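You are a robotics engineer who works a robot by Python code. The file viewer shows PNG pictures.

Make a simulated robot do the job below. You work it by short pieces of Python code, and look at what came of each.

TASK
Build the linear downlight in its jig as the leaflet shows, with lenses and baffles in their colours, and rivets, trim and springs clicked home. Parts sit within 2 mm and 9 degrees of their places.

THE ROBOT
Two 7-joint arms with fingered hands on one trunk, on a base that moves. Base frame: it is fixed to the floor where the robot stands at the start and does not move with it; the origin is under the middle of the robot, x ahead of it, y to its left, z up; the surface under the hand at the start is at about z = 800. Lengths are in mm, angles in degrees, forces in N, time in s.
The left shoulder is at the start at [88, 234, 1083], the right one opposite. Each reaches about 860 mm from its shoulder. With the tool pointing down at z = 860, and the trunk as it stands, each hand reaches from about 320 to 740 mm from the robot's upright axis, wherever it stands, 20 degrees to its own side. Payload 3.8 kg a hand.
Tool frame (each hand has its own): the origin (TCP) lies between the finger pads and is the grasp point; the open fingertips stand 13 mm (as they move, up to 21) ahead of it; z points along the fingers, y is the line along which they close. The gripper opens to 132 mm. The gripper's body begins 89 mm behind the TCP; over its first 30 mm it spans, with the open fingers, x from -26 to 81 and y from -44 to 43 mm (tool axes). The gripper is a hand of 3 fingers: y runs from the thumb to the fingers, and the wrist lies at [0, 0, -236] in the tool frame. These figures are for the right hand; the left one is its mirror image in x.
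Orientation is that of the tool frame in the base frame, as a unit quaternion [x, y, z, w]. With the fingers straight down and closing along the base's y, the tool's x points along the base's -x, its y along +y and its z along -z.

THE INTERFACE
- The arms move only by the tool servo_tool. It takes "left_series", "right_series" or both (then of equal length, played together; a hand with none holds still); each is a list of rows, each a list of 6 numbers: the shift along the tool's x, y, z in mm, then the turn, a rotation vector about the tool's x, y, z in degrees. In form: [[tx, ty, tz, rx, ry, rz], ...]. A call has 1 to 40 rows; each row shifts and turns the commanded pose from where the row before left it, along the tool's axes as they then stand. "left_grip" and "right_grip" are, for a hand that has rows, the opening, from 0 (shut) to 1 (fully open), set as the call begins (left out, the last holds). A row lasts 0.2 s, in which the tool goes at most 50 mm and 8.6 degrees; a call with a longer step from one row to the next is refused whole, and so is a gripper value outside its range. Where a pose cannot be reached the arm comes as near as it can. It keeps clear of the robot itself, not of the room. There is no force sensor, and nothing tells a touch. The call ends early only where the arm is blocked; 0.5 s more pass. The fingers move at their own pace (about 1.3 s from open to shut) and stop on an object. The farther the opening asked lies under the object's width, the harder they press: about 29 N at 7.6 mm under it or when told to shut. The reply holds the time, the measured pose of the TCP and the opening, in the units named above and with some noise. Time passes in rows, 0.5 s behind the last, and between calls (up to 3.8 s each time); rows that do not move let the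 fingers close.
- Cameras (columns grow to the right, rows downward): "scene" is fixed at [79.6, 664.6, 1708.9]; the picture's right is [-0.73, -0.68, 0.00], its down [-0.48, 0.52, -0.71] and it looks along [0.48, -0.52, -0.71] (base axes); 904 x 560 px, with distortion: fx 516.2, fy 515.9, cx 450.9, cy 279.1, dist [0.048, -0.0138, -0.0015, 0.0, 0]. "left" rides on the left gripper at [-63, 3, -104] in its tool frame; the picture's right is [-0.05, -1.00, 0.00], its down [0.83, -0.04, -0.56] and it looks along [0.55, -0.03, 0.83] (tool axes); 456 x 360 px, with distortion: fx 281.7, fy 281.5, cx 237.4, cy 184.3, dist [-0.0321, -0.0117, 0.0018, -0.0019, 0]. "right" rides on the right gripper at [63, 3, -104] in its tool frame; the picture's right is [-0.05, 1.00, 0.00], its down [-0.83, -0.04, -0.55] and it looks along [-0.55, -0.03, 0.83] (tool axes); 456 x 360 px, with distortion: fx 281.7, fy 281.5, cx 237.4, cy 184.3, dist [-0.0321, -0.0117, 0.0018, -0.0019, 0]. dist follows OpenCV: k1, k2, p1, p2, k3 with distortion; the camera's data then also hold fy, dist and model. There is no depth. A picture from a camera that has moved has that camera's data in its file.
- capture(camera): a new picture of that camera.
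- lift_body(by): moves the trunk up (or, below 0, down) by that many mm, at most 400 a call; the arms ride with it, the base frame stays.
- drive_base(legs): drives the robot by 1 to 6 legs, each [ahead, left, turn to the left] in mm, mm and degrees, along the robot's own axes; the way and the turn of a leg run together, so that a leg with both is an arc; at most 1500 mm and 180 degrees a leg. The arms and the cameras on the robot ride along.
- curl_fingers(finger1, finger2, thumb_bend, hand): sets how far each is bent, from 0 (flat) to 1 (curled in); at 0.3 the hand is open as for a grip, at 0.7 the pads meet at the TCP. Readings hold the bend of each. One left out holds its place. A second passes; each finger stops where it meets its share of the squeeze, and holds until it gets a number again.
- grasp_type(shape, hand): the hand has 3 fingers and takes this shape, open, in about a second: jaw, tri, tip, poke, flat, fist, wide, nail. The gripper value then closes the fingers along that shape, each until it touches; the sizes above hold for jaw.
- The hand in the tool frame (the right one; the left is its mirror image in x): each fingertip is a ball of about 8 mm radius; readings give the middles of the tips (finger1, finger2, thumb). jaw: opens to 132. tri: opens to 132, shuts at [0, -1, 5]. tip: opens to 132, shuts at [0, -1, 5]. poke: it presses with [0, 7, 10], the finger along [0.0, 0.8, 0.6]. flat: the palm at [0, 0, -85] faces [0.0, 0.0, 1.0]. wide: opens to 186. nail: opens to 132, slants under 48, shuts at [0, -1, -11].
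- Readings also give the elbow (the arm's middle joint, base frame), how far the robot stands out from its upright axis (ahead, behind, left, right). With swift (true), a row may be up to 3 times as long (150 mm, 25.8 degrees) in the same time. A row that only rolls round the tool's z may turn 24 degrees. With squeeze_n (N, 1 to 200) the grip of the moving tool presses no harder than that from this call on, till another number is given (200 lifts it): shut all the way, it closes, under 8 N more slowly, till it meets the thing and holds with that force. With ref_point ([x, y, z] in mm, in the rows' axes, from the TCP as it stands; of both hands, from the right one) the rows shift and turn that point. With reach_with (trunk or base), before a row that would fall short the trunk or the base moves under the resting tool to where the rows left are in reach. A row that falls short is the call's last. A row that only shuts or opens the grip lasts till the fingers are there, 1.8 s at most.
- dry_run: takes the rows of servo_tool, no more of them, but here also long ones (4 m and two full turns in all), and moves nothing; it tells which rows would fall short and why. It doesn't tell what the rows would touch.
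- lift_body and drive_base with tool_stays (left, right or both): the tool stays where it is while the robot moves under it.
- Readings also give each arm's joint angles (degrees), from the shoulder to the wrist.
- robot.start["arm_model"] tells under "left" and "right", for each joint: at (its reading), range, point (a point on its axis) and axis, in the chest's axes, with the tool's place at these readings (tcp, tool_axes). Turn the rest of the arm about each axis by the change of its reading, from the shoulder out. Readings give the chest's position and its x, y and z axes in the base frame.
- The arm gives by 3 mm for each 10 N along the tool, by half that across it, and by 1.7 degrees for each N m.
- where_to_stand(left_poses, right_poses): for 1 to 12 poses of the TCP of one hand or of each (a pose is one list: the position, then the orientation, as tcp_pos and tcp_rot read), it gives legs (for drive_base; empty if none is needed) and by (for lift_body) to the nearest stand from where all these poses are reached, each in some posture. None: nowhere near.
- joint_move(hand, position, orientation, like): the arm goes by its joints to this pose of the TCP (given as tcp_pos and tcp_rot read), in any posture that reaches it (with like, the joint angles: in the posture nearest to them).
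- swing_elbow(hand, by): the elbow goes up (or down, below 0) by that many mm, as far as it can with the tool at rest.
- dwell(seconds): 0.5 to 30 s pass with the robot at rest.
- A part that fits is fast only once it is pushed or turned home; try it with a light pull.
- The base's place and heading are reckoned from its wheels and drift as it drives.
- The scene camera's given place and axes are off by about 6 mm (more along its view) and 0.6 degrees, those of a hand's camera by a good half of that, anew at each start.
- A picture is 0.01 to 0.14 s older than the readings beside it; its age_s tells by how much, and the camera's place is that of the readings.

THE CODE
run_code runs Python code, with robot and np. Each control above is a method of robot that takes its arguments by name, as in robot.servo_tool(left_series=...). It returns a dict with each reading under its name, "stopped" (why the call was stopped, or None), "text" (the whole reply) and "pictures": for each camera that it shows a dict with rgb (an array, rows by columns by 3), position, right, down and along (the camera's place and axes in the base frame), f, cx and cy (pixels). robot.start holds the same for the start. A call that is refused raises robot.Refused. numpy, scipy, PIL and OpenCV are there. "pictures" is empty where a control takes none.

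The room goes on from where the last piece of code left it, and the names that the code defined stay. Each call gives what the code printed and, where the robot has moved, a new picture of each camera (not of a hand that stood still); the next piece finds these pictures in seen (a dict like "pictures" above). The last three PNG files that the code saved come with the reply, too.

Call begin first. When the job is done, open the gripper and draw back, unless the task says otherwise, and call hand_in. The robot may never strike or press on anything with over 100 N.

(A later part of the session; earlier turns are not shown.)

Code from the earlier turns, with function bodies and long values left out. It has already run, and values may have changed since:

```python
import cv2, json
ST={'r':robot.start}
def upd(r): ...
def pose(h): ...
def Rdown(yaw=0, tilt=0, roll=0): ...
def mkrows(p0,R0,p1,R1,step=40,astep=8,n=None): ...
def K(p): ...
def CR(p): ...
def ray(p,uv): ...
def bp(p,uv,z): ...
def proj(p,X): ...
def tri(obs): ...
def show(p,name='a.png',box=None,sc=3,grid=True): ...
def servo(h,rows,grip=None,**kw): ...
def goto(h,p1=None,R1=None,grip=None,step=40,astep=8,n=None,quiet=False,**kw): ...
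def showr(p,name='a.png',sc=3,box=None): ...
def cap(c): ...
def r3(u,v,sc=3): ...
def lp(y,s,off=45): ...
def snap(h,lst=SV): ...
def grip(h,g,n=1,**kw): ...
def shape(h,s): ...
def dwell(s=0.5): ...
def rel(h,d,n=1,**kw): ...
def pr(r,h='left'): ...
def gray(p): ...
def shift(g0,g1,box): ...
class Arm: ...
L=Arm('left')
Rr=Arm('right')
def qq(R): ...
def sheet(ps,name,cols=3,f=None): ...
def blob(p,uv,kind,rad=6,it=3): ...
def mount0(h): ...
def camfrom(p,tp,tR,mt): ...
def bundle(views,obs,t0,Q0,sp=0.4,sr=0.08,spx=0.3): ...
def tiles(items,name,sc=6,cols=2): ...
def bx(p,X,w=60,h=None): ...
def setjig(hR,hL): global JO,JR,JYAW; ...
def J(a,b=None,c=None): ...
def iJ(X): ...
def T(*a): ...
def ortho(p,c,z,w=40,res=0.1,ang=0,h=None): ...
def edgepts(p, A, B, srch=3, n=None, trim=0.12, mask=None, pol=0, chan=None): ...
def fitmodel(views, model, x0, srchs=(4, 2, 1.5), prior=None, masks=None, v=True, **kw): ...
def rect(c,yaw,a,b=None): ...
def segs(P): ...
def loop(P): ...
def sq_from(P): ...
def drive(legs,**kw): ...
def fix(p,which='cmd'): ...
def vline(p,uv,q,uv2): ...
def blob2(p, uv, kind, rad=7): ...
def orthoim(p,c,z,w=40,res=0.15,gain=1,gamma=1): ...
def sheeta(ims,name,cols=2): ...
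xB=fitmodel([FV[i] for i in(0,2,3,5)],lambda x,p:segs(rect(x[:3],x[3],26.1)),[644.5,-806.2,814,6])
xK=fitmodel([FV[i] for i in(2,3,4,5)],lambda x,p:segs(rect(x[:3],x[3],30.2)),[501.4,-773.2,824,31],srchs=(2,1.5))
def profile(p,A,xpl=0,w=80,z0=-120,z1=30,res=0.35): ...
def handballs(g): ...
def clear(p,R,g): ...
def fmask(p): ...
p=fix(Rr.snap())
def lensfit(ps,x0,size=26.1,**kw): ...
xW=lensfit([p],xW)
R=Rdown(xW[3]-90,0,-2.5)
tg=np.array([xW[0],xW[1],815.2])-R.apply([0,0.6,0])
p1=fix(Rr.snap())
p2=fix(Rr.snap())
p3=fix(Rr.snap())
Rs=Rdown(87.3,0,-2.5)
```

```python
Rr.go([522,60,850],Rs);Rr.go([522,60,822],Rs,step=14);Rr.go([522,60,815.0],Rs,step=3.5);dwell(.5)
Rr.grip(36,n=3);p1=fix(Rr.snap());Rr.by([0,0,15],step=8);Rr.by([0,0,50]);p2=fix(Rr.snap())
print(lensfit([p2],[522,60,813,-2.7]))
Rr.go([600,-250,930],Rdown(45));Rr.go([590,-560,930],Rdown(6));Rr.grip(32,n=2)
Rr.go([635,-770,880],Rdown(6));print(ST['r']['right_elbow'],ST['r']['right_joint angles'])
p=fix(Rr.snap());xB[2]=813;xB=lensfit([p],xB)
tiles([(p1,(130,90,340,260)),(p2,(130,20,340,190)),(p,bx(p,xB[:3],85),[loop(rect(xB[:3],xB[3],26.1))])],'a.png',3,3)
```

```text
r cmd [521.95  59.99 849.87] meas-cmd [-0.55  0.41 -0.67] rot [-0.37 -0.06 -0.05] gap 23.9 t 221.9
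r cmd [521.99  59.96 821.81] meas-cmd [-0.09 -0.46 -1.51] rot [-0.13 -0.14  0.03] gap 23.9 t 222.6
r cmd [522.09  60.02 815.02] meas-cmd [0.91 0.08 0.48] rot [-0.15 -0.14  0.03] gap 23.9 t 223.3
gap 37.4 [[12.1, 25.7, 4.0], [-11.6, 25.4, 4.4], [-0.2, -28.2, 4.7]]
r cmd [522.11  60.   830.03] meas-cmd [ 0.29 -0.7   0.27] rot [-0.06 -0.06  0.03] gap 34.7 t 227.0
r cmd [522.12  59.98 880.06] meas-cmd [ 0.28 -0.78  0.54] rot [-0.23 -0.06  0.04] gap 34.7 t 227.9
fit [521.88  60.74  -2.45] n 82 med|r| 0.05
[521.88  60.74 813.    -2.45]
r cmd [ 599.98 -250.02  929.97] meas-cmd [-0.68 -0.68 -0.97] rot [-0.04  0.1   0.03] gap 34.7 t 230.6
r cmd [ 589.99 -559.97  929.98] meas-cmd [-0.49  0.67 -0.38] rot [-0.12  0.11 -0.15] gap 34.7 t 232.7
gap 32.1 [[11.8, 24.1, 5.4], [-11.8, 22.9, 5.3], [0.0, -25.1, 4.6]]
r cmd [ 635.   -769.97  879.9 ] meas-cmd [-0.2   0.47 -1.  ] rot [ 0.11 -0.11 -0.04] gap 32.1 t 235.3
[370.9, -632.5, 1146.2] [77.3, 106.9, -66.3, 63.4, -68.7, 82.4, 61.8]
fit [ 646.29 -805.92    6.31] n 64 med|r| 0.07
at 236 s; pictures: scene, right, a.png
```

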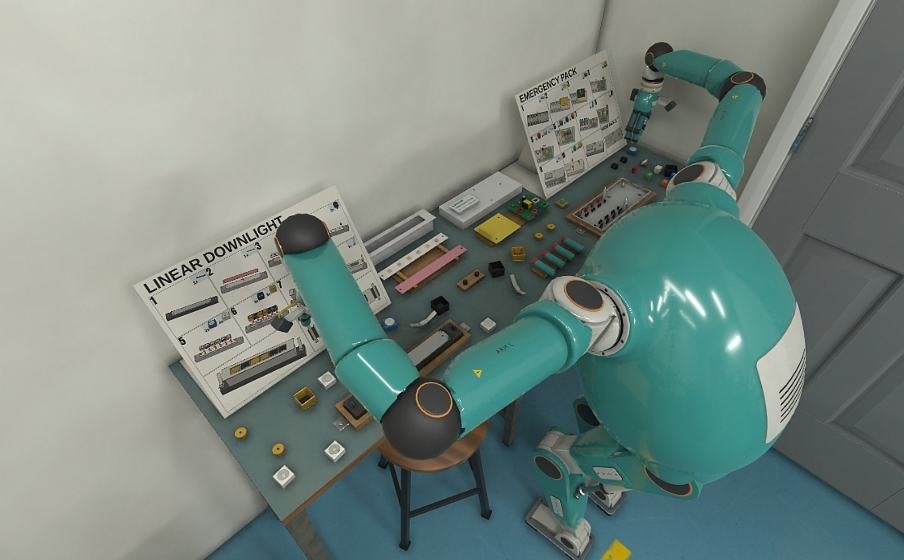

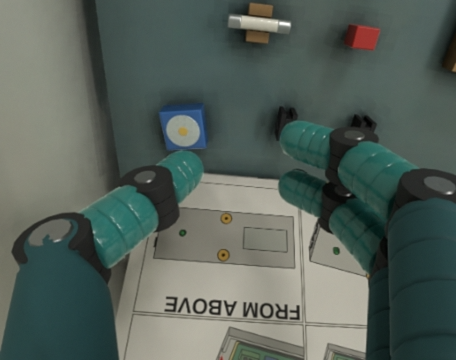

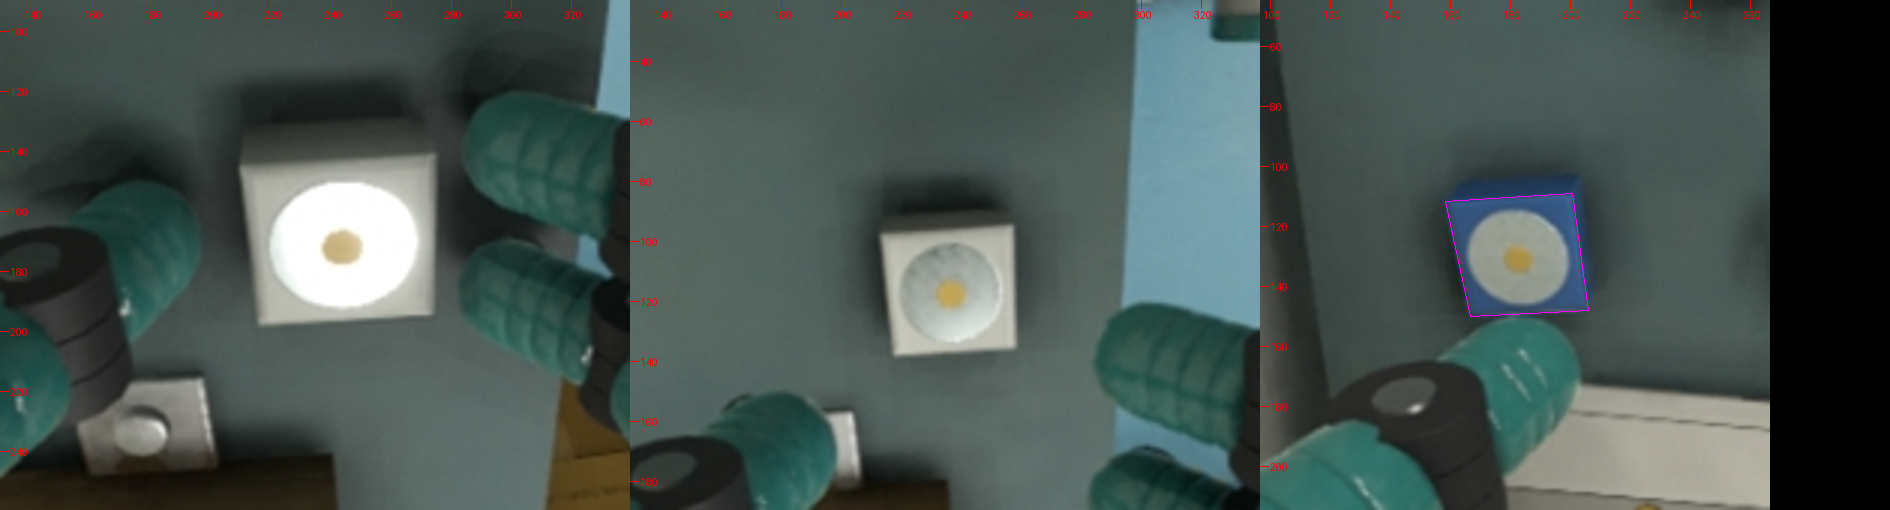

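```python
R=Rdown(xB[3],0,1.5);tg=np.array([xB[0],xB[1],814.8])+R.apply([0,0.6,0])
Rr.go(tg+[-3,10,35],R,step=15);Rr.go(tg+[0,0,25],R,step=4)
p=fix(Rr.snap());xB=lensfit([p],xB);R=Rdown(xB[3],0,1.5);tg=np.array([xB[0],xB[1],814.8])+R.apply([0,0.6,0])
Rr.go(tg+[0,0,16],R,step=7);Rr.go(tg,R,step=6);p1=fix(Rr.snap())
Rr.grip(0,n=3,squeeze_n=7);p2=fix(Rr.snap())
Rr.by([0,0,10],step=5);Rr.by([-10,15,40],step=15);p3=fix(Rr.snap());print(p3['tips'])
tiles([(q,(130,90,340,260)) for q in(p1,p2,p3)],'a.png',3,3)
```

```text
r cmd [ 643.17 -795.32  849.84] meas-cmd [-0.87  0.62  1.56] rot [ 0.    0.19 -0.  ] gap 32.1 t 236.9
r cmd [ 646.12 -805.33  839.91] meas-cmd [-1.42  0.23  2.09] rot [0.01 0.19 0.  ] gap 32.1 t 238.1
fit [ 646.46 -805.93    6.04] n 85 med|r| 0.16
r cmd [ 646.32 -805.36  830.83] meas-cmd [-0.82 -0.14  0.77] rot [-0.11  0.18 -0.3 ] gap 32.1 t 239.2
r cmd [ 646.34 -805.32  814.78] meas-cmd [-1.14  0.72  0.32] rot [ 0.01  0.08 -0.08] gap 32.1 t 240.2
gap 21.7 [[11.6, 19.6, 5.7], [-12.5, 18.8, 4.7], [0.0, -20.0, 3.5]]
r cmd [ 646.26 -805.34  824.79] meas-cmd [-1.06 -0.96  0.11] rot [-0.1   0.06 -0.19] gap 21.7 t 243.4
r cmd [ 636.2  -790.36  864.79] meas-cmd [-0.7   0.36  0.31] rot [-0.09  0.06 -0.07] gap 21.7 t 244.3
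[[11.6, 19.6, 5.7], [-12.5, 18.8, 4.7], [0.0, -20.0, 3.5]]
at 245 s; pictures: scene, right, a.png
```

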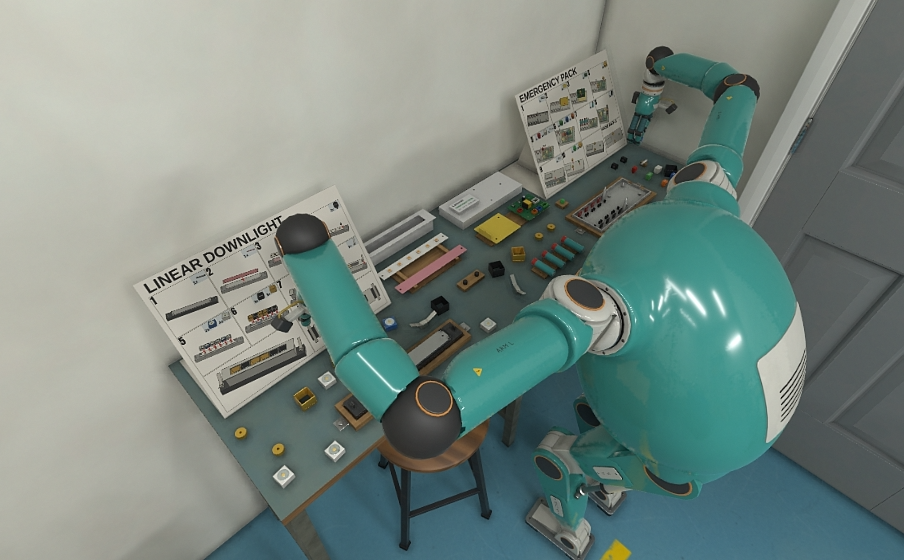

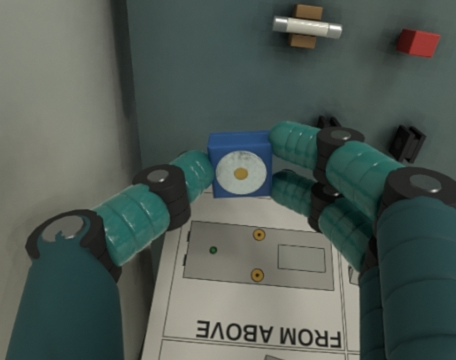

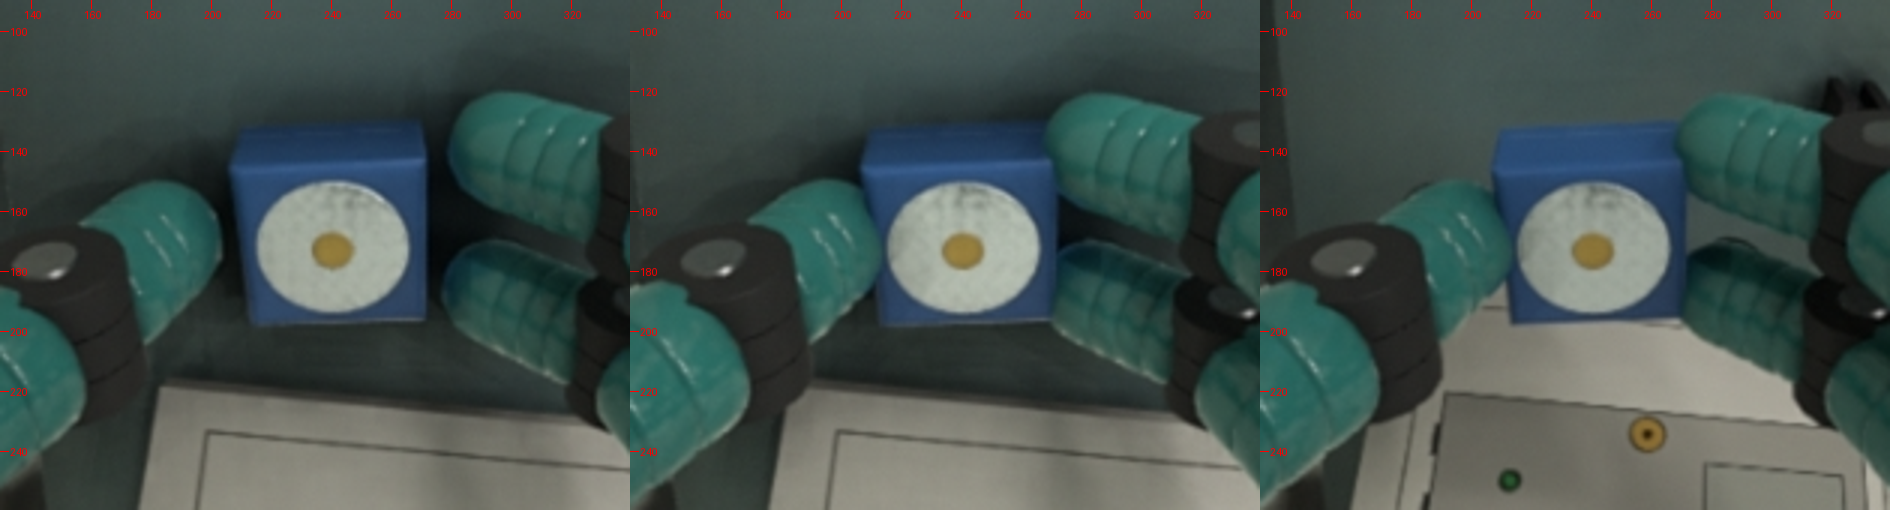

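```python
Rr.go([600,-560,930],Rdown(6,0,1.5));Rr.go([610,-250,930],Rdown(45,0,1.5))
Rs=Rdown(87.3,0,1.5)
Rr.go([560,-60,900],Rs);Rr.go([520,-20,850],Rs);Rr.go([520,-20,821],Rs,step=14);Rr.go([520,-20,814.6],Rs,step=3.5);dwell(.5)
Rr.grip(36,n=3);Rr.by([0,0,15],step=8);Rr.by([0,0,50]);p2=fix(Rr.snap())
print(lensfit([p2],[520,-20,813,-2.7]))
Rr.go([600,-250,930],Rdown(130));Rr.go([590,-560,930],Rdown(211),grip=9/132)
print(Rr.dry([508,-785,823],Rdown(211)))
Rr.go([520,-740,890],Rdown(211));print(ST['r']['right_elbow'],ST['r']['right_joint angles'])
Rr.go([508,-770,870],Rdown(211),step=20);print(ST['r']['right_elbow'],ST['r']['right_joint angles'])
p=fix(Rr.snap());xK=lensfit([p],xK,30.2,srchs=(3,1.5))
tiles([(p2,(130,20,340,190)),(p,bx(p,xK[:3],85),[loop(rect(xK[:3],xK[3],30.2))])],'a.png',4,3);print(p['tips'])
```

```text
r cmd [ 599.99 -559.94  930.04] meas-cmd [0.11 0.24 1.26] rot [-0.11  0.07 -0.27] gap 21.8 t 246.7
r cmd [ 609.94 -249.95  929.98] meas-cmd [-0.54  0.35  0.72] rot [-0.43  0.18 -0.19] gap 21.8 t 248.7
r cmd [560.   -59.94 899.83] meas-cmd [-0.1   1.74 -1.03] rot [-0.36 -0.19 -0.22] gap 21.8 t 250.4
r cmd [519.9  -19.94 850.08] meas-cmd [-0.7   1.24  1.22] rot [-0.05  0.12 -0.22] gap 21.8 t 251.2
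r cmd [519.99 -20.05 821.02] meas-cmd [ 0.21 -1.55  0.78] rot [-0.04  0.12 -0.22] gap 21.8 t 252.3
r cmd [520.   -19.99 814.68] meas-cmd [-0.7  -0.21  0.52] rot [ 0.12  0.11 -0.22] gap 21.8 t 253.0
gap 37.6 [[11.5, 28.1, 5.0], [-12.4, 27.9, 4.5], [0.2, -26.7, 4.2]]
r cmd [520.03 -19.98 829.78] meas-cmd [ 0.47 -0.02  1.32] rot [ 0.12  0.27 -0.21] gap 35.1 t 256.2
r cmd [520.01 -19.99 879.87] meas-cmd [-0.71 -0.61  1.63] rot [ 0.12  0.26 -0.22] gap 35.1 t 257.1
fit [518.47 -18.74  -2.32] n 65 med|r| 0.16
[518.47 -18.74 813.    -2.32]
r cmd [ 599.93 -250.02  930.04] meas-cmd [-1.43 -0.08  1.16] rot [-0.1   0.05  0.1 ] gap 35.1 t 259.4
r cmd [ 589.97 -559.99  930.01] meas-cmd [-0.77 -0.11 -0.81] rot [ 0.   -0.    0.07] gap 8.8 t 262.0
every row is in reach
r cmd [ 519.84 -740.01  890.07] meas-cmd [-0.64 -0.99  0.33] rot [ 0.04 -0.11  0.08] gap 8.8 t 263.5
[264.9, -612.2, 1219.9] [77.3, 130.3, -79.7, 92.1, -59.3, 69.3, -142.7]
r cmd [ 507.9  -769.95  870.09] meas-cmd [-1.1   0.95  0.71] rot [-0.07 -0.15 -0.03] gap 8.8 t 264.3
[272.1, -614.2, 1210.2] [76.8, 128.6, -84.9, 87.0, -56.9, 66.2, -149.0]
fit [ 501.57 -773.98   36.82] n 27 med|r| 0.38
[[11.8, 13.0, 6.4], [-12.4, 11.9, 6.1], [0.3, -13.8, 3.9]]
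at 265 s; pictures: scene, right, a.png
```

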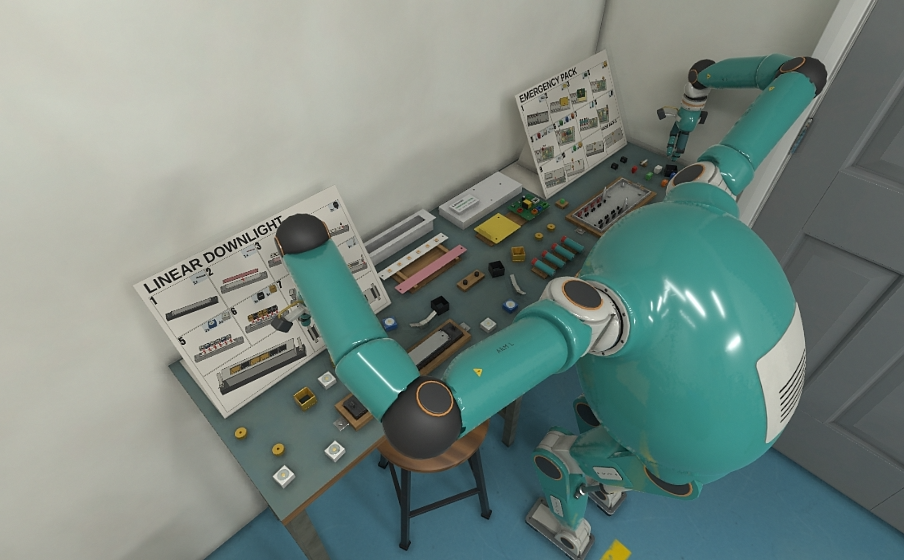

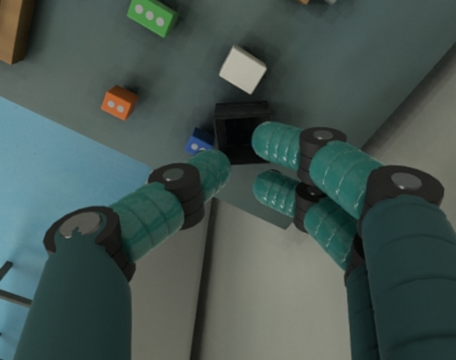

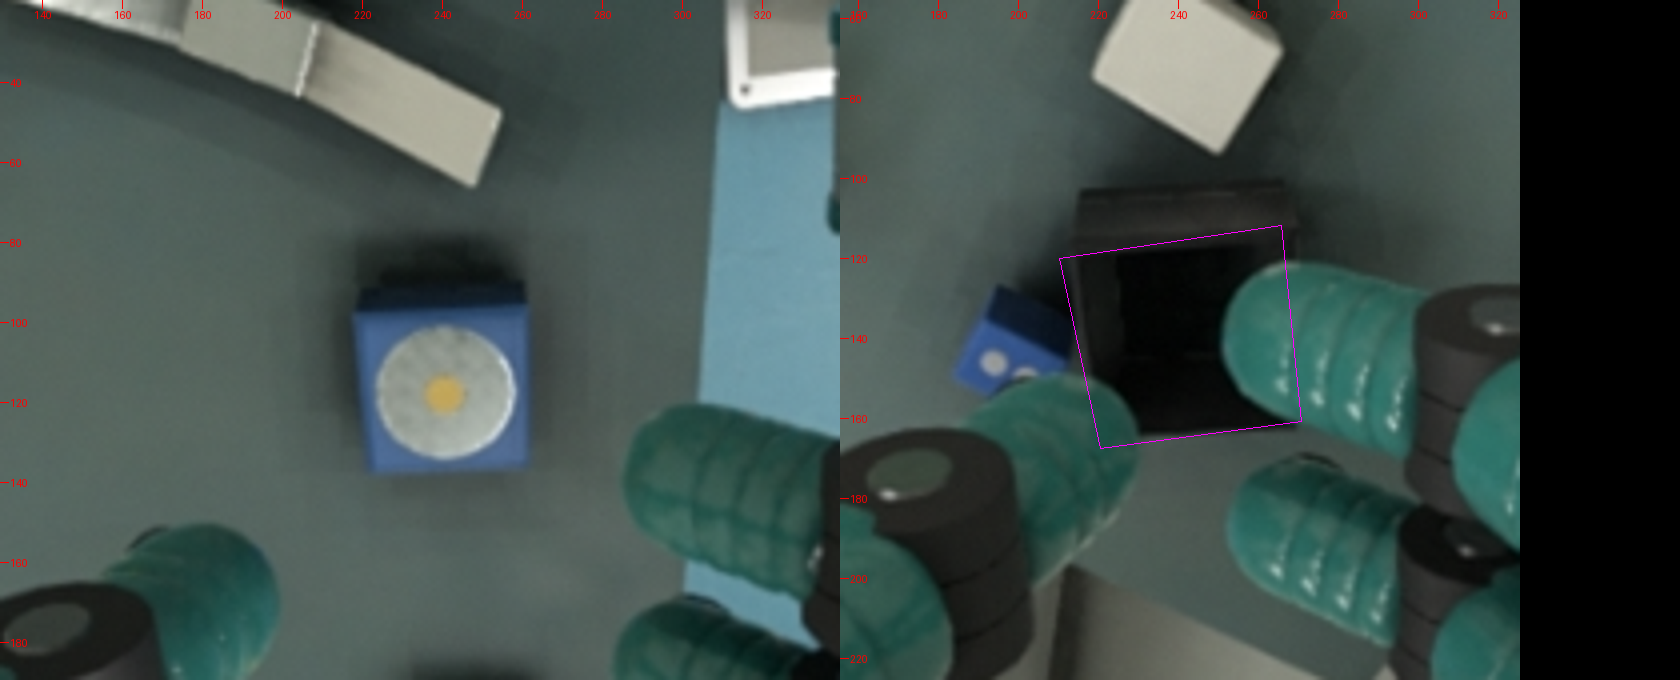

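```python
gam=lambda a:255*(a.mean(2)/255)**0.5*2
Rr.go([484,-780,875],Rdown(211),step=20)
p=fix(Rr.snap());xK=lensfit([p],[501.1,-773.1,823.6,31.2],30.2,srchs=(3,1.5),chan=gam)
def bright(p,g=0.55):
    q=dict(p);q['rgb']=(255*(p['rgb']/255)**g).astype(np.uint8);return q
tiles([(bright(p),bx(p,xK[:3],60),[loop(rect(xK[:3],xK[3],30.2))])],'a.png',6,3);print(p['tips'])
```

```text
r cmd [ 483.85 -779.96  874.99] meas-cmd [ 0.15  0.26 -0.79] rot [-0.08 -0.14 -0.14] gap 8.8 t 265.5
fit [ 502.31 -774.03   30.99] n 97 med|r| 0.18
[[11.8, 13.0, 6.4], [-12.4, 11.9, 6.1], [0.3, -13.8, 3.9]]
at 266 s; pictures: scene, right, a.png
```

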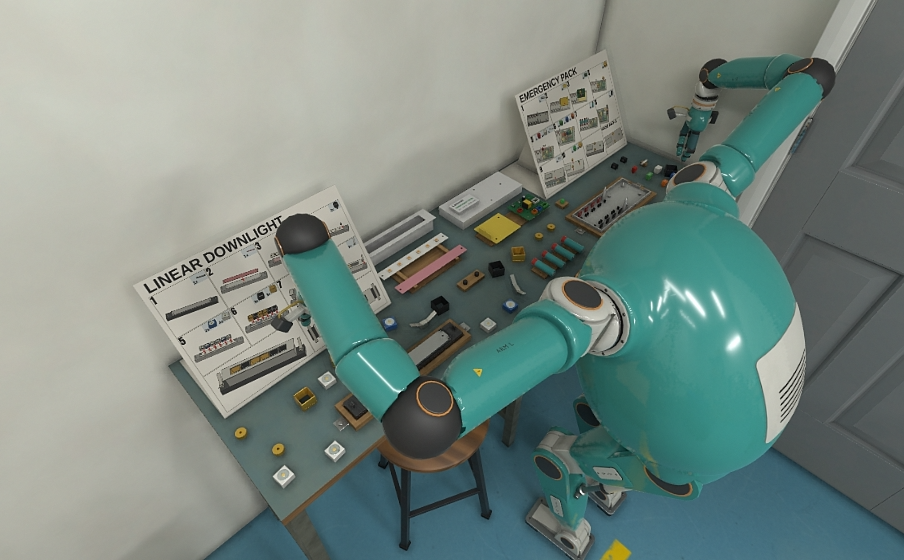

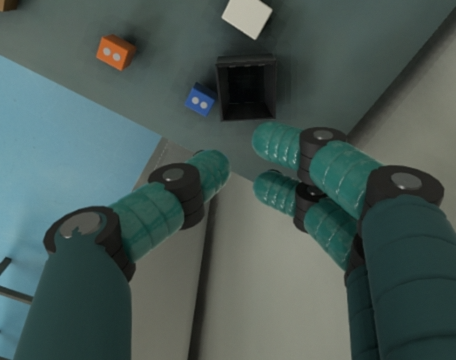

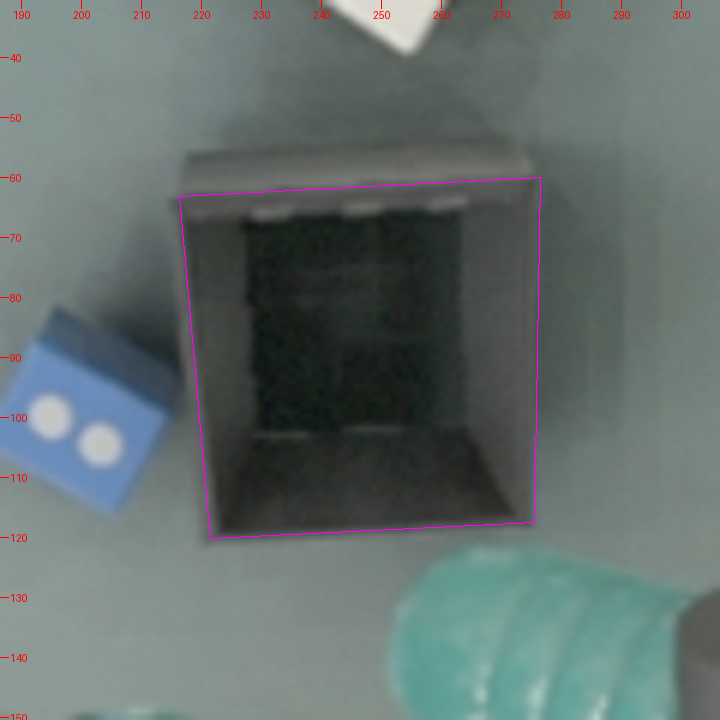

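```python
R=Rdown(211);tg=np.array([xK[0],xK[1],822.5])+R.apply([0,14.4,0])
Rr.go(tg+[0,0,35],R,step=15);Rr.go(tg+[0,0,14],R,step=7);p0=fix(Rr.snap());Rr.go(tg,R,step=4);p1=fix(Rr.snap())
tiles([(bright(q),(130,90,340,260),[loop(rect(xK[:3],xK[3],30.2))]) for q in(p0,p1)],'a.png',4,3)
```

```text
r cmd [ 509.74 -786.38  857.49] meas-cmd [ 1.06 -0.62 -0.69] rot [-0.11 -0.03 -0.15] gap 8.8 t 267.0
r cmd [ 509.69 -786.36  836.46] meas-cmd [-0.69 -1.14 -0.76] rot [-0.08 -0.13 -0.14] gap 8.8 t 268.0
r cmd [ 509.76 -786.36  822.5 ] meas-cmd [0.74 0.26 0.3 ] rot [-0.08 -0.14 -0.04] gap 8.8 t 269.6
at 270 s; pictures: scene, right, a.png
```

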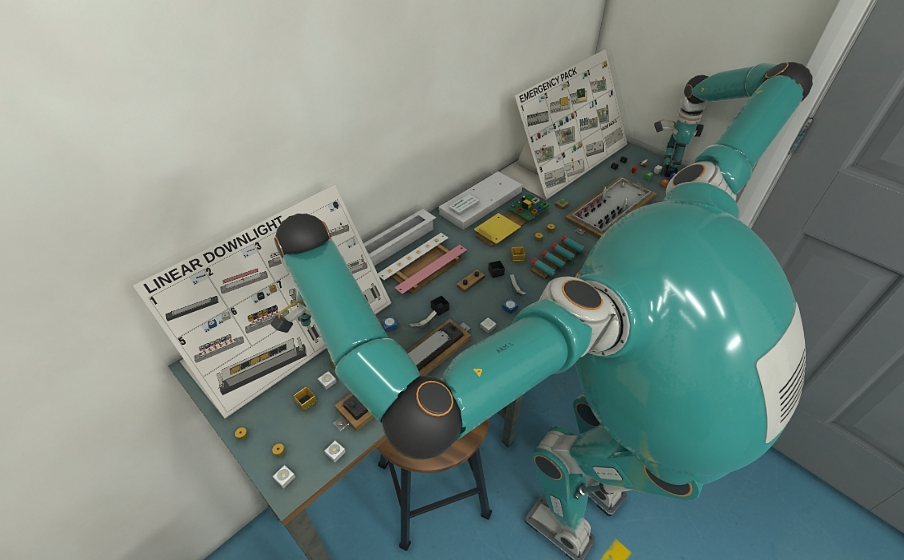

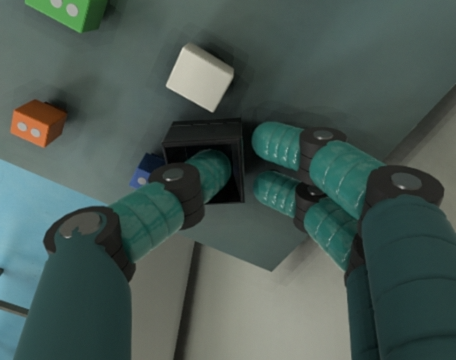

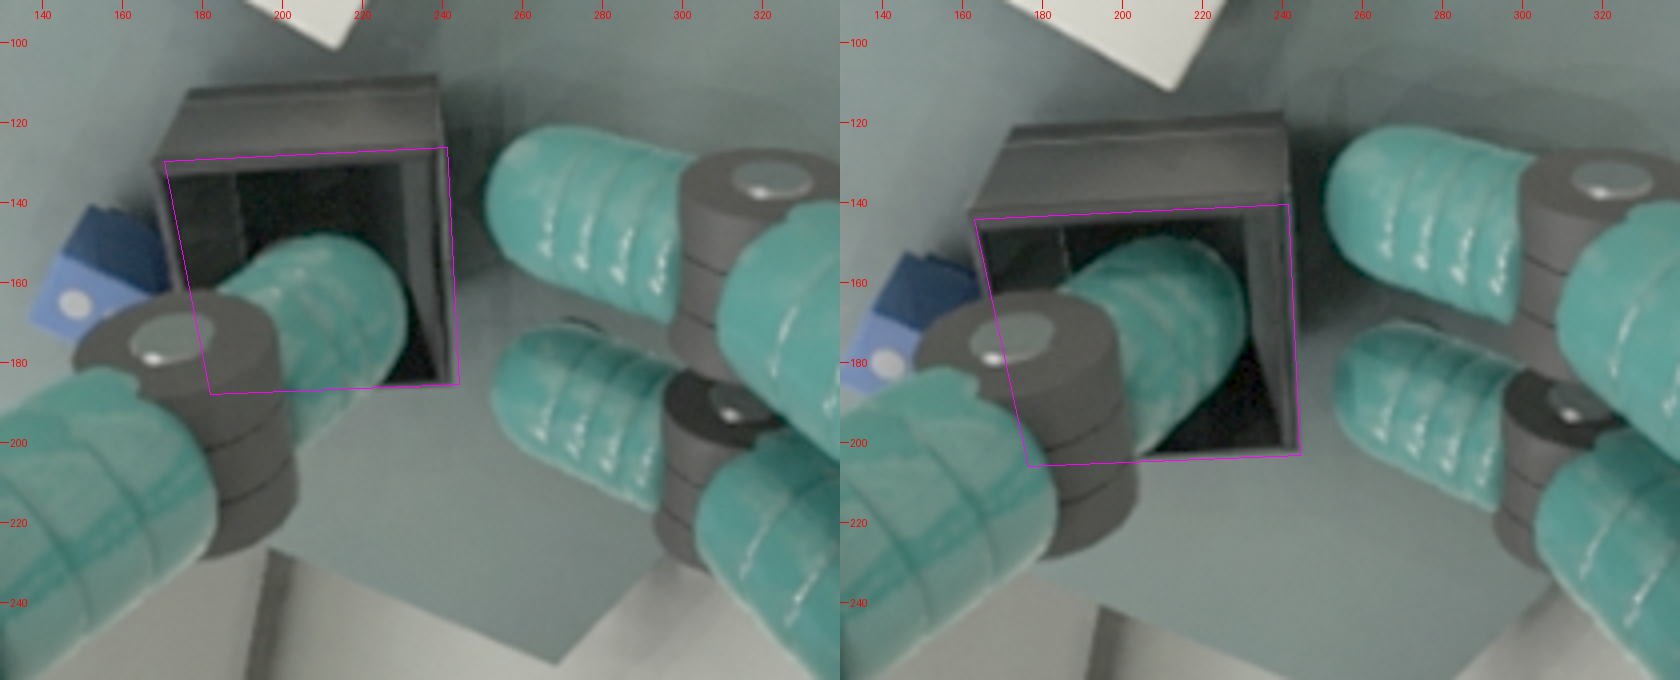

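```python
Rr.grip(0,n=3,squeeze_n=5);p2=fix(Rr.snap())
Rr.go(Rr.p+R.apply([0,2,-6]),step=3);Rr.by([0,0,25],step=8);p3=fix(Rr.snap());print(p3['tips'])
tiles([(bright(q),(130,90,340,260)) for q in(p2,p3)],'a.png',4,3)
```

```text
gap 0.2 [[12.2, 7.0, 5.4], [-12.2, 5.8, 5.5], [0.1, -9.2, 4.3]]
r cmd [ 510.78 -788.07  828.52] meas-cmd [-0.18 -0.53 -0.02] rot [-0.08 -0.14 -0.15] gap 0.2 t 272.6
r cmd [ 510.82 -788.1   853.56] meas-cmd [ 0.28 -0.2   0.44] rot [-0.07 -0.14 -0.15] gap 0.2 t 273.7
[[12.2, 7.0, 5.4], [-12.6, 6.9, 6.2], [0.1, -9.2, 4.3]]
at 274 s; pictures: scene, right, a.png
```

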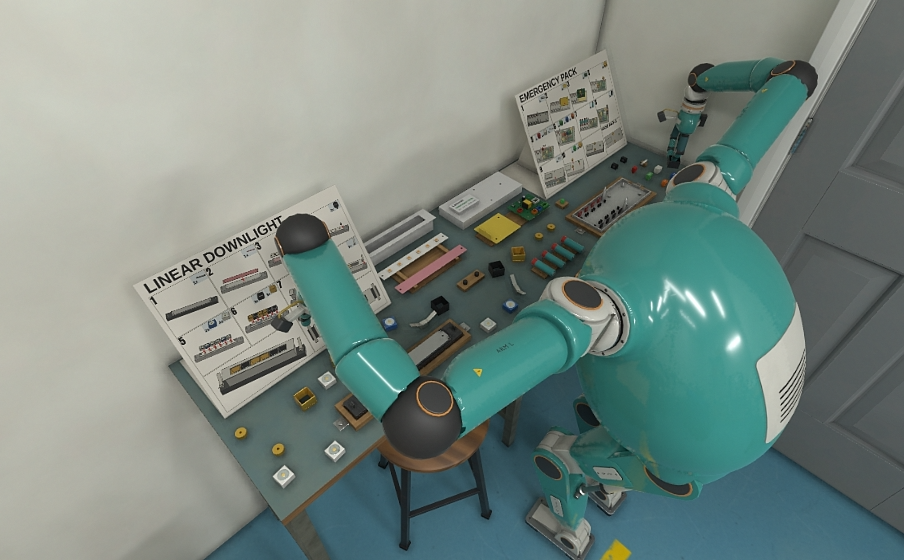

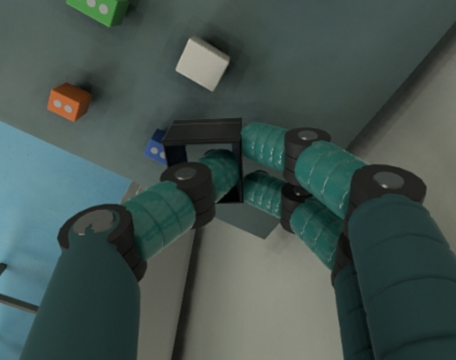

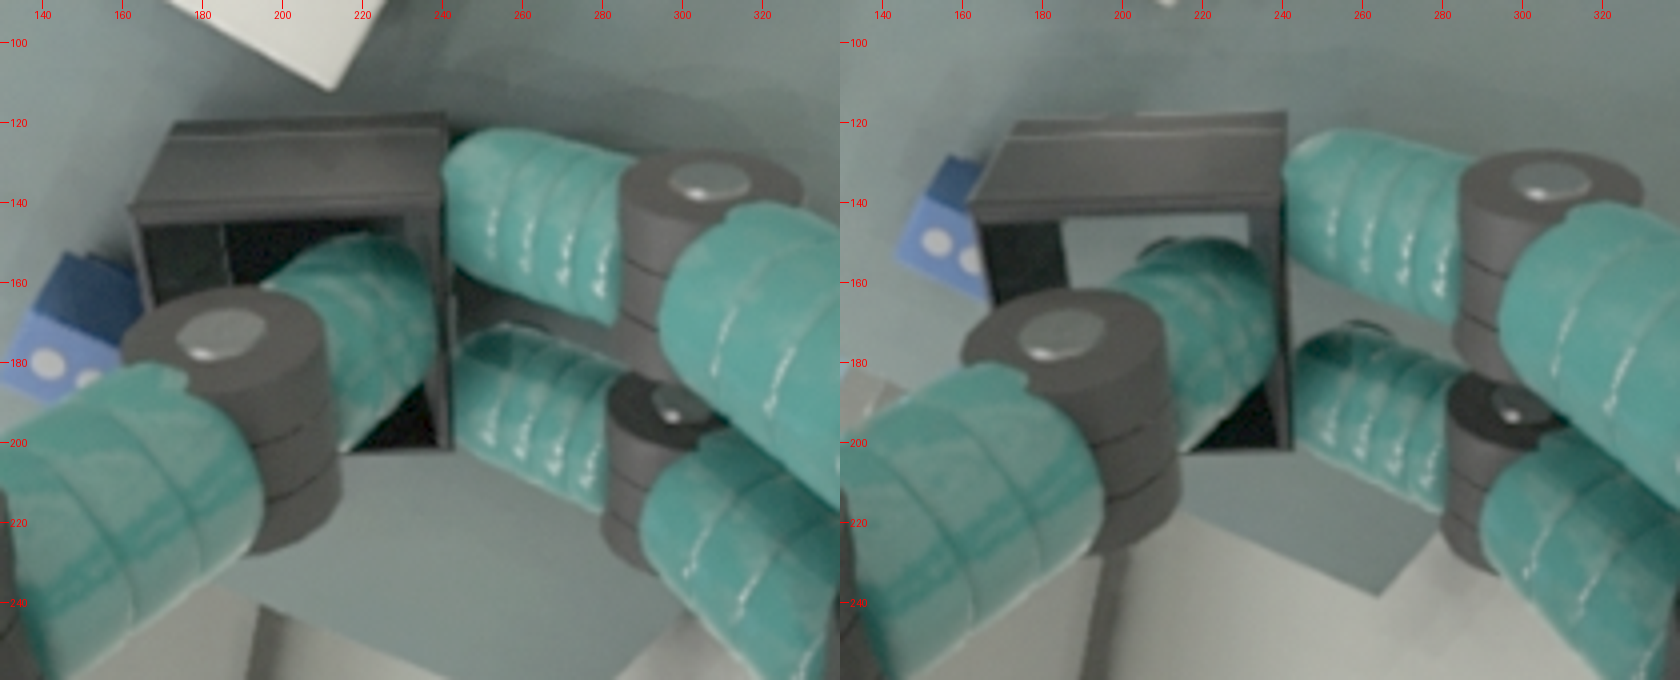

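```python
Rr.go([530,-740,890],R,step=20);Rr.go([590,-560,920],R,step=30);Rr.go([610,-250,920],Rdown(130),step=30,astep=6)
Rs=Rdown(87.3)
Rr.go([570,-50,890],Rs,step=30,astep=6);Rr.go([555,20,860],Rs,step=25);p0=fix(Rr.snap());Rr.go([555,20,829],Rs,step=14);Rr.go([555,20,822.3],Rs,step=3.5);dwell(.5)
Rr.grip(8,n=4);p1=fix(Rr.snap());Rr.by([0,0,15],step=5);Rr.by([0,0,50]);Rr.grip(60,n=2);p2=fix(Rr.snap())
tiles([(bright(q),(130,60,340,260)) for q in(p0,p1,p2)],'a.png',3,3)
```

```text
r cmd [ 529.98 -740.03  889.94] meas-cmd [-0.68 -0.27 -0.84] rot [-0.22 -0.06 -0.04] gap 0.2 t 275.4
r cmd [ 590.   -560.03  920.02] meas-cmd [ 0.1  -0.87  0.58] rot [ 0.02  0.36 -0.26] gap 0.2 t 277.3
r cmd [ 610.06 -249.99  920.01] meas-cmd [ 1.74  0.09 -0.01] rot [ 0.1  -0.05 -0.15] gap 0.2 t 280.6
r cmd [570.04 -49.99 889.96] meas-cmd [ 0.36  0.59 -0.96] rot [-0.16 -0.15 -0.37] gap 0.2 t 282.6
r cmd [555.04  19.97 859.91] meas-cmd [ 0.26 -0.77 -1.61] rot [-0.16 -0.15 -0.21] gap 0.2 t 283.8
r cmd [555.12  19.99 829.02] meas-cmd [ 1.88  0.01 -0.02] rot [-0.09 -0.23 -0.2 ] gap 0.2 t 285.2
r cmd [555.14  19.97 822.35] meas-cmd [ 2.16 -0.57  0.45] rot [-0.09 -0.23 -0.21] gap 0.2 t 285.9
gap 7.0 [[12.3, 11.6, 5.2], [-11.6, 12.2, 5.7], [-0.6, -12.2, 4.7]]
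r cmd [555.15  19.92 837.37] meas-cmd [ 0.25 -0.42 -0.37] rot [-0.17 -0.15 -0.2 ] gap 7.0 t 289.4
r cmd [555.24  19.9  887.32] meas-cmd [ 0.46 -0.2  -1.32] rot [-0.09 -0.23 -0.2 ] gap 7.1 t 290.1
gap 59.7 [[12.7, 38.3, 5.4], [-12.2, 37.6, 5.0], [0.1, -39.7, 3.4]]
at 292 s; pictures: scene, right, a.png
```

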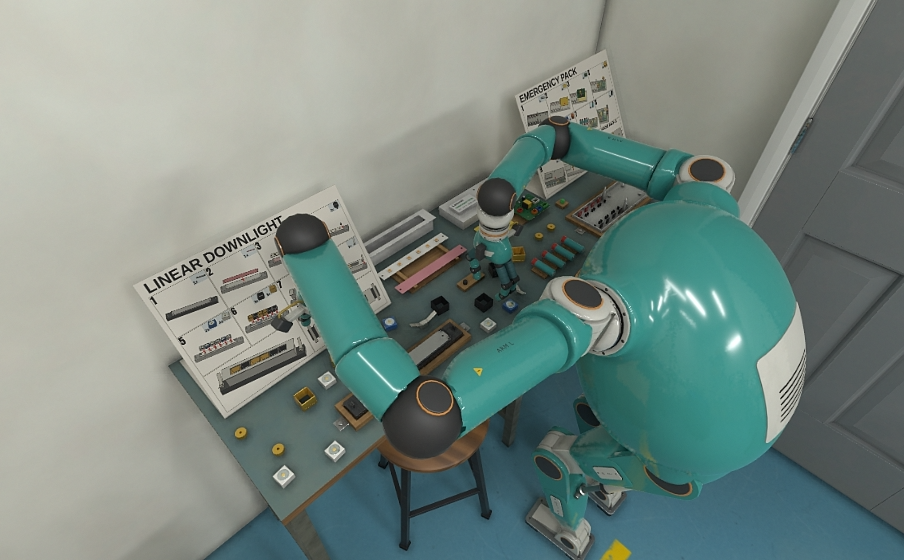

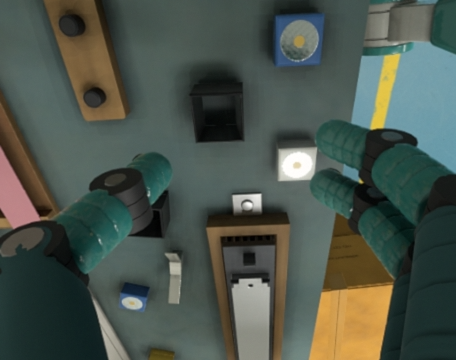

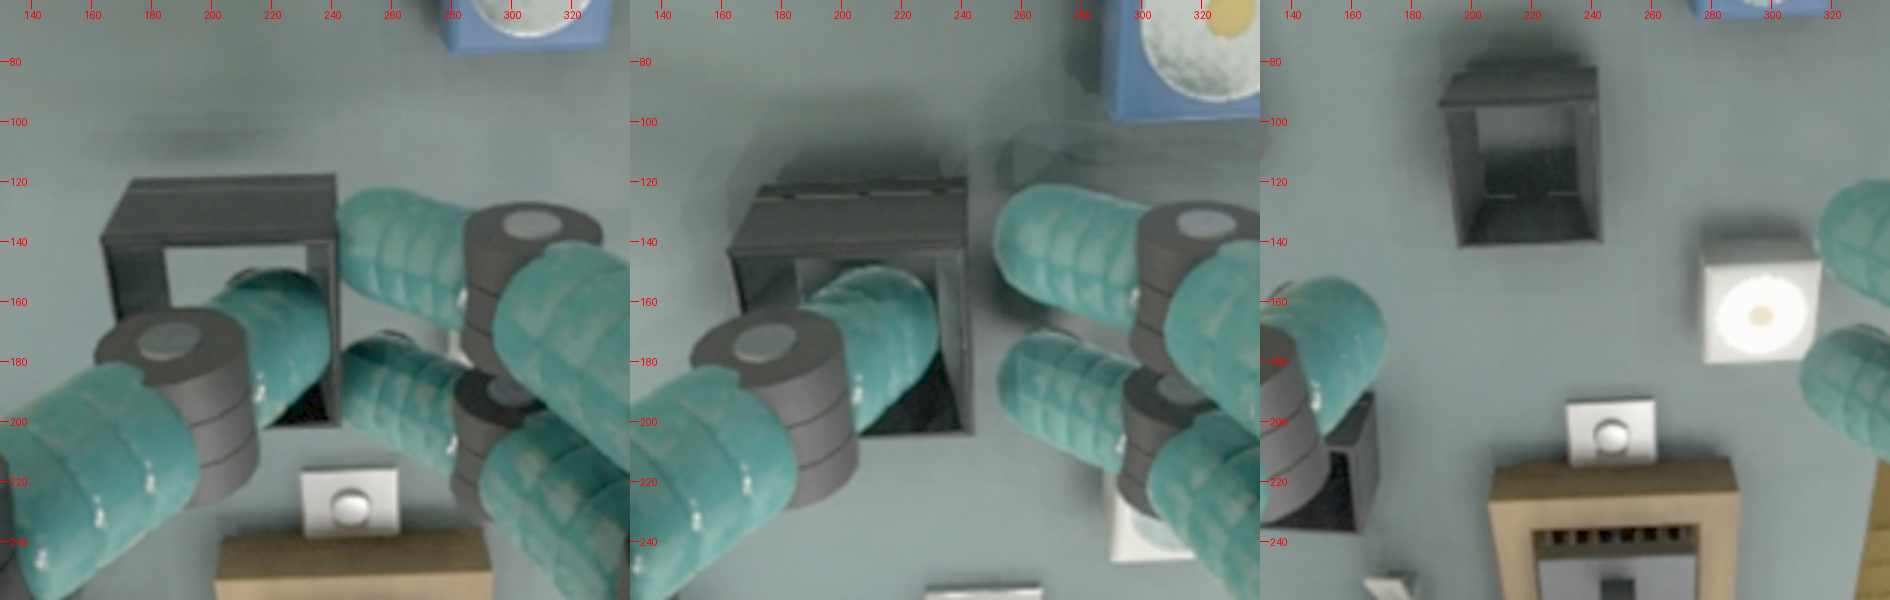

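```python
Rr.go([600,-120,950],Rdown(60));Rr.go([600,-400,1000],Rdown(0))
for nm,p in dict(trim=[890,50,850],pad=[750,40,830],gold=[625,-170,820],lensB=[520,-20,815],lensW=[522,60,815],far=[560,565,815],jigL=[570,406,845],spring=[545,-95,820]).items():
    print(nm,[L.dry(p,Rdown(y),8)[:70] for y in (87,177,-3,-93)])
```

```text
r cmd [ 600.05 -120.02  950.01] meas-cmd [-0.05 -1.18 -1.41] rot [ 0.1   0.05 -0.15] gap 59.8 t 293.1
r cmd [ 599.98 -399.97  999.99] meas-cmd [-0.58  1.27  0.31] rot [ 0.46 -0.   -0.12] gap 59.8 t 295.2
trim ['every row is in reach', 'every row is in reach', 'every row is in reach', 'left hand would fall short: row 7, 8 (row 7: joint 3, 7 at its end (1 ']
pad ['every row is in reach', 'every row is in reach', 'every row is in reach', 'left hand would fall short: row 6, 7, 8 (row 6: joint 3, 7 at its end ']
gold ['every row is in reach', 'every row is in reach', 'every row is in reach', 'left hand would fall short: row 6, 7, 8 (row 6: joint 1, 3, 7 at its e']
lensB ['every row is in reach', 'left hand would fall short: row 8 (row 8: joint 1, 7 at its end (1 is ', 'every row is in reach', 'left hand would fall short: row 6, 7, 8 (row 6: joint 2, 7 at its end ']
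lensW ['every row is in reach', 'left hand would fall short: row 8 (row 8: joint 2, 7 at its end (1 is ', 'every row is in reach', 'left hand would fall short: row 6, 7, 8 (row 6: joint 2, 7 at its end ']
far ['every row is in reach', 'every row is in reach', 'every row is in reach', 'every row is in reach']
jigL ['every row is in reach', 'every row is in reach', 'every row is in reach', 'every row is in reach']
spring ['every row is in reach', 'every row is in reach', 'every row is in reach', 'left hand would fall short: row 5, 6, 7, 8 (row 5: joint 2, 7 at its e']
at 295 s; pictures: scene, right
```

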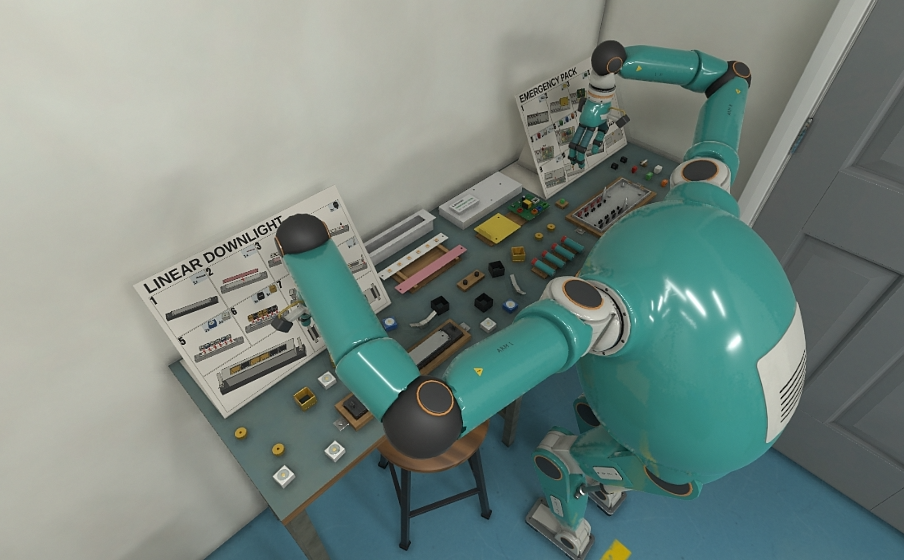

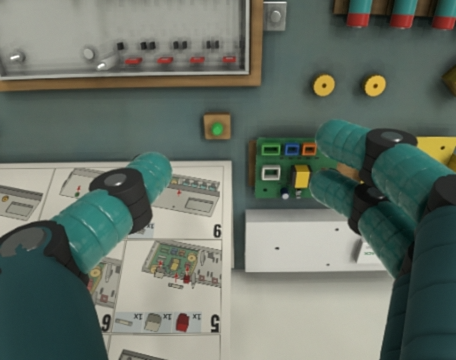

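```python
V2=[]
views=[([575,390,885],Rdown(87.3,-10)),([575,280,900],Rdown(87.3,-15)),([575,170,885],Rdown(87.3,-10)),([630,-10,880],Rdown(87.3,-10)),([770,100,900],Rdown(87.3,-15)),([780,-30,900],Rdown(87.3,-15)),([730,40,920],Rdown(177,-5)),([800,30,930],Rdown(177,0))]
for p,R in views:
    t=L.dry(p,R)
    if not t.startswith('every'): print('skip',p,t);continue
    L.go(p,R);V2.append(fix(L.snap()))
sheet(V2,'a.png')
```

```text
l cmd [574.73 389.7  885.01] meas-cmd [-0.53 -1.3   0.09] rot [ 0.14 -0.03 -0.01] gap 131.5 t 296.2
l cmd [574.82 279.94 899.85] meas-cmd [-1.12 -0.24 -0.75] rot [ 0.04 -0.19 -0.11] gap 131.5 t 297.7
l cmd [574.9  170.09 885.01] meas-cmd [-0.4   0.21  0.09] rot [0.52 0.19 0.03] gap 131.5 t 299.2
l cmd [630.26 -10.07 879.96] meas-cmd [ 1.34 -0.73 -0.06] rot [ 0.22  0.08 -0.08] gap 131.5 t 301.1
l cmd [769.85  99.88 899.73] meas-cmd [-1.05 -0.78 -1.73] rot [ 0.02 -0.25  0.07] gap 131.5 t 303.6
l cmd [780.13 -29.85 899.87] meas-cmd [ 0.57  0.75 -0.87] rot [ 0.01 -0.22  0.03] gap 131.5 t 305.5
l cmd [729.99  40.05 919.87] meas-cmd [-0.09  0.45 -0.87] rot [-0.01  0.25  0.02] gap 131.5 t 308.9
l cmd [799.99  29.91 929.99] meas-cmd [ 0.01 -0.81  0.21] rot [0.01 0.22 0.03] gap 131.5 t 310.2
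at 311 s; pictures: scene, left, a.png
```

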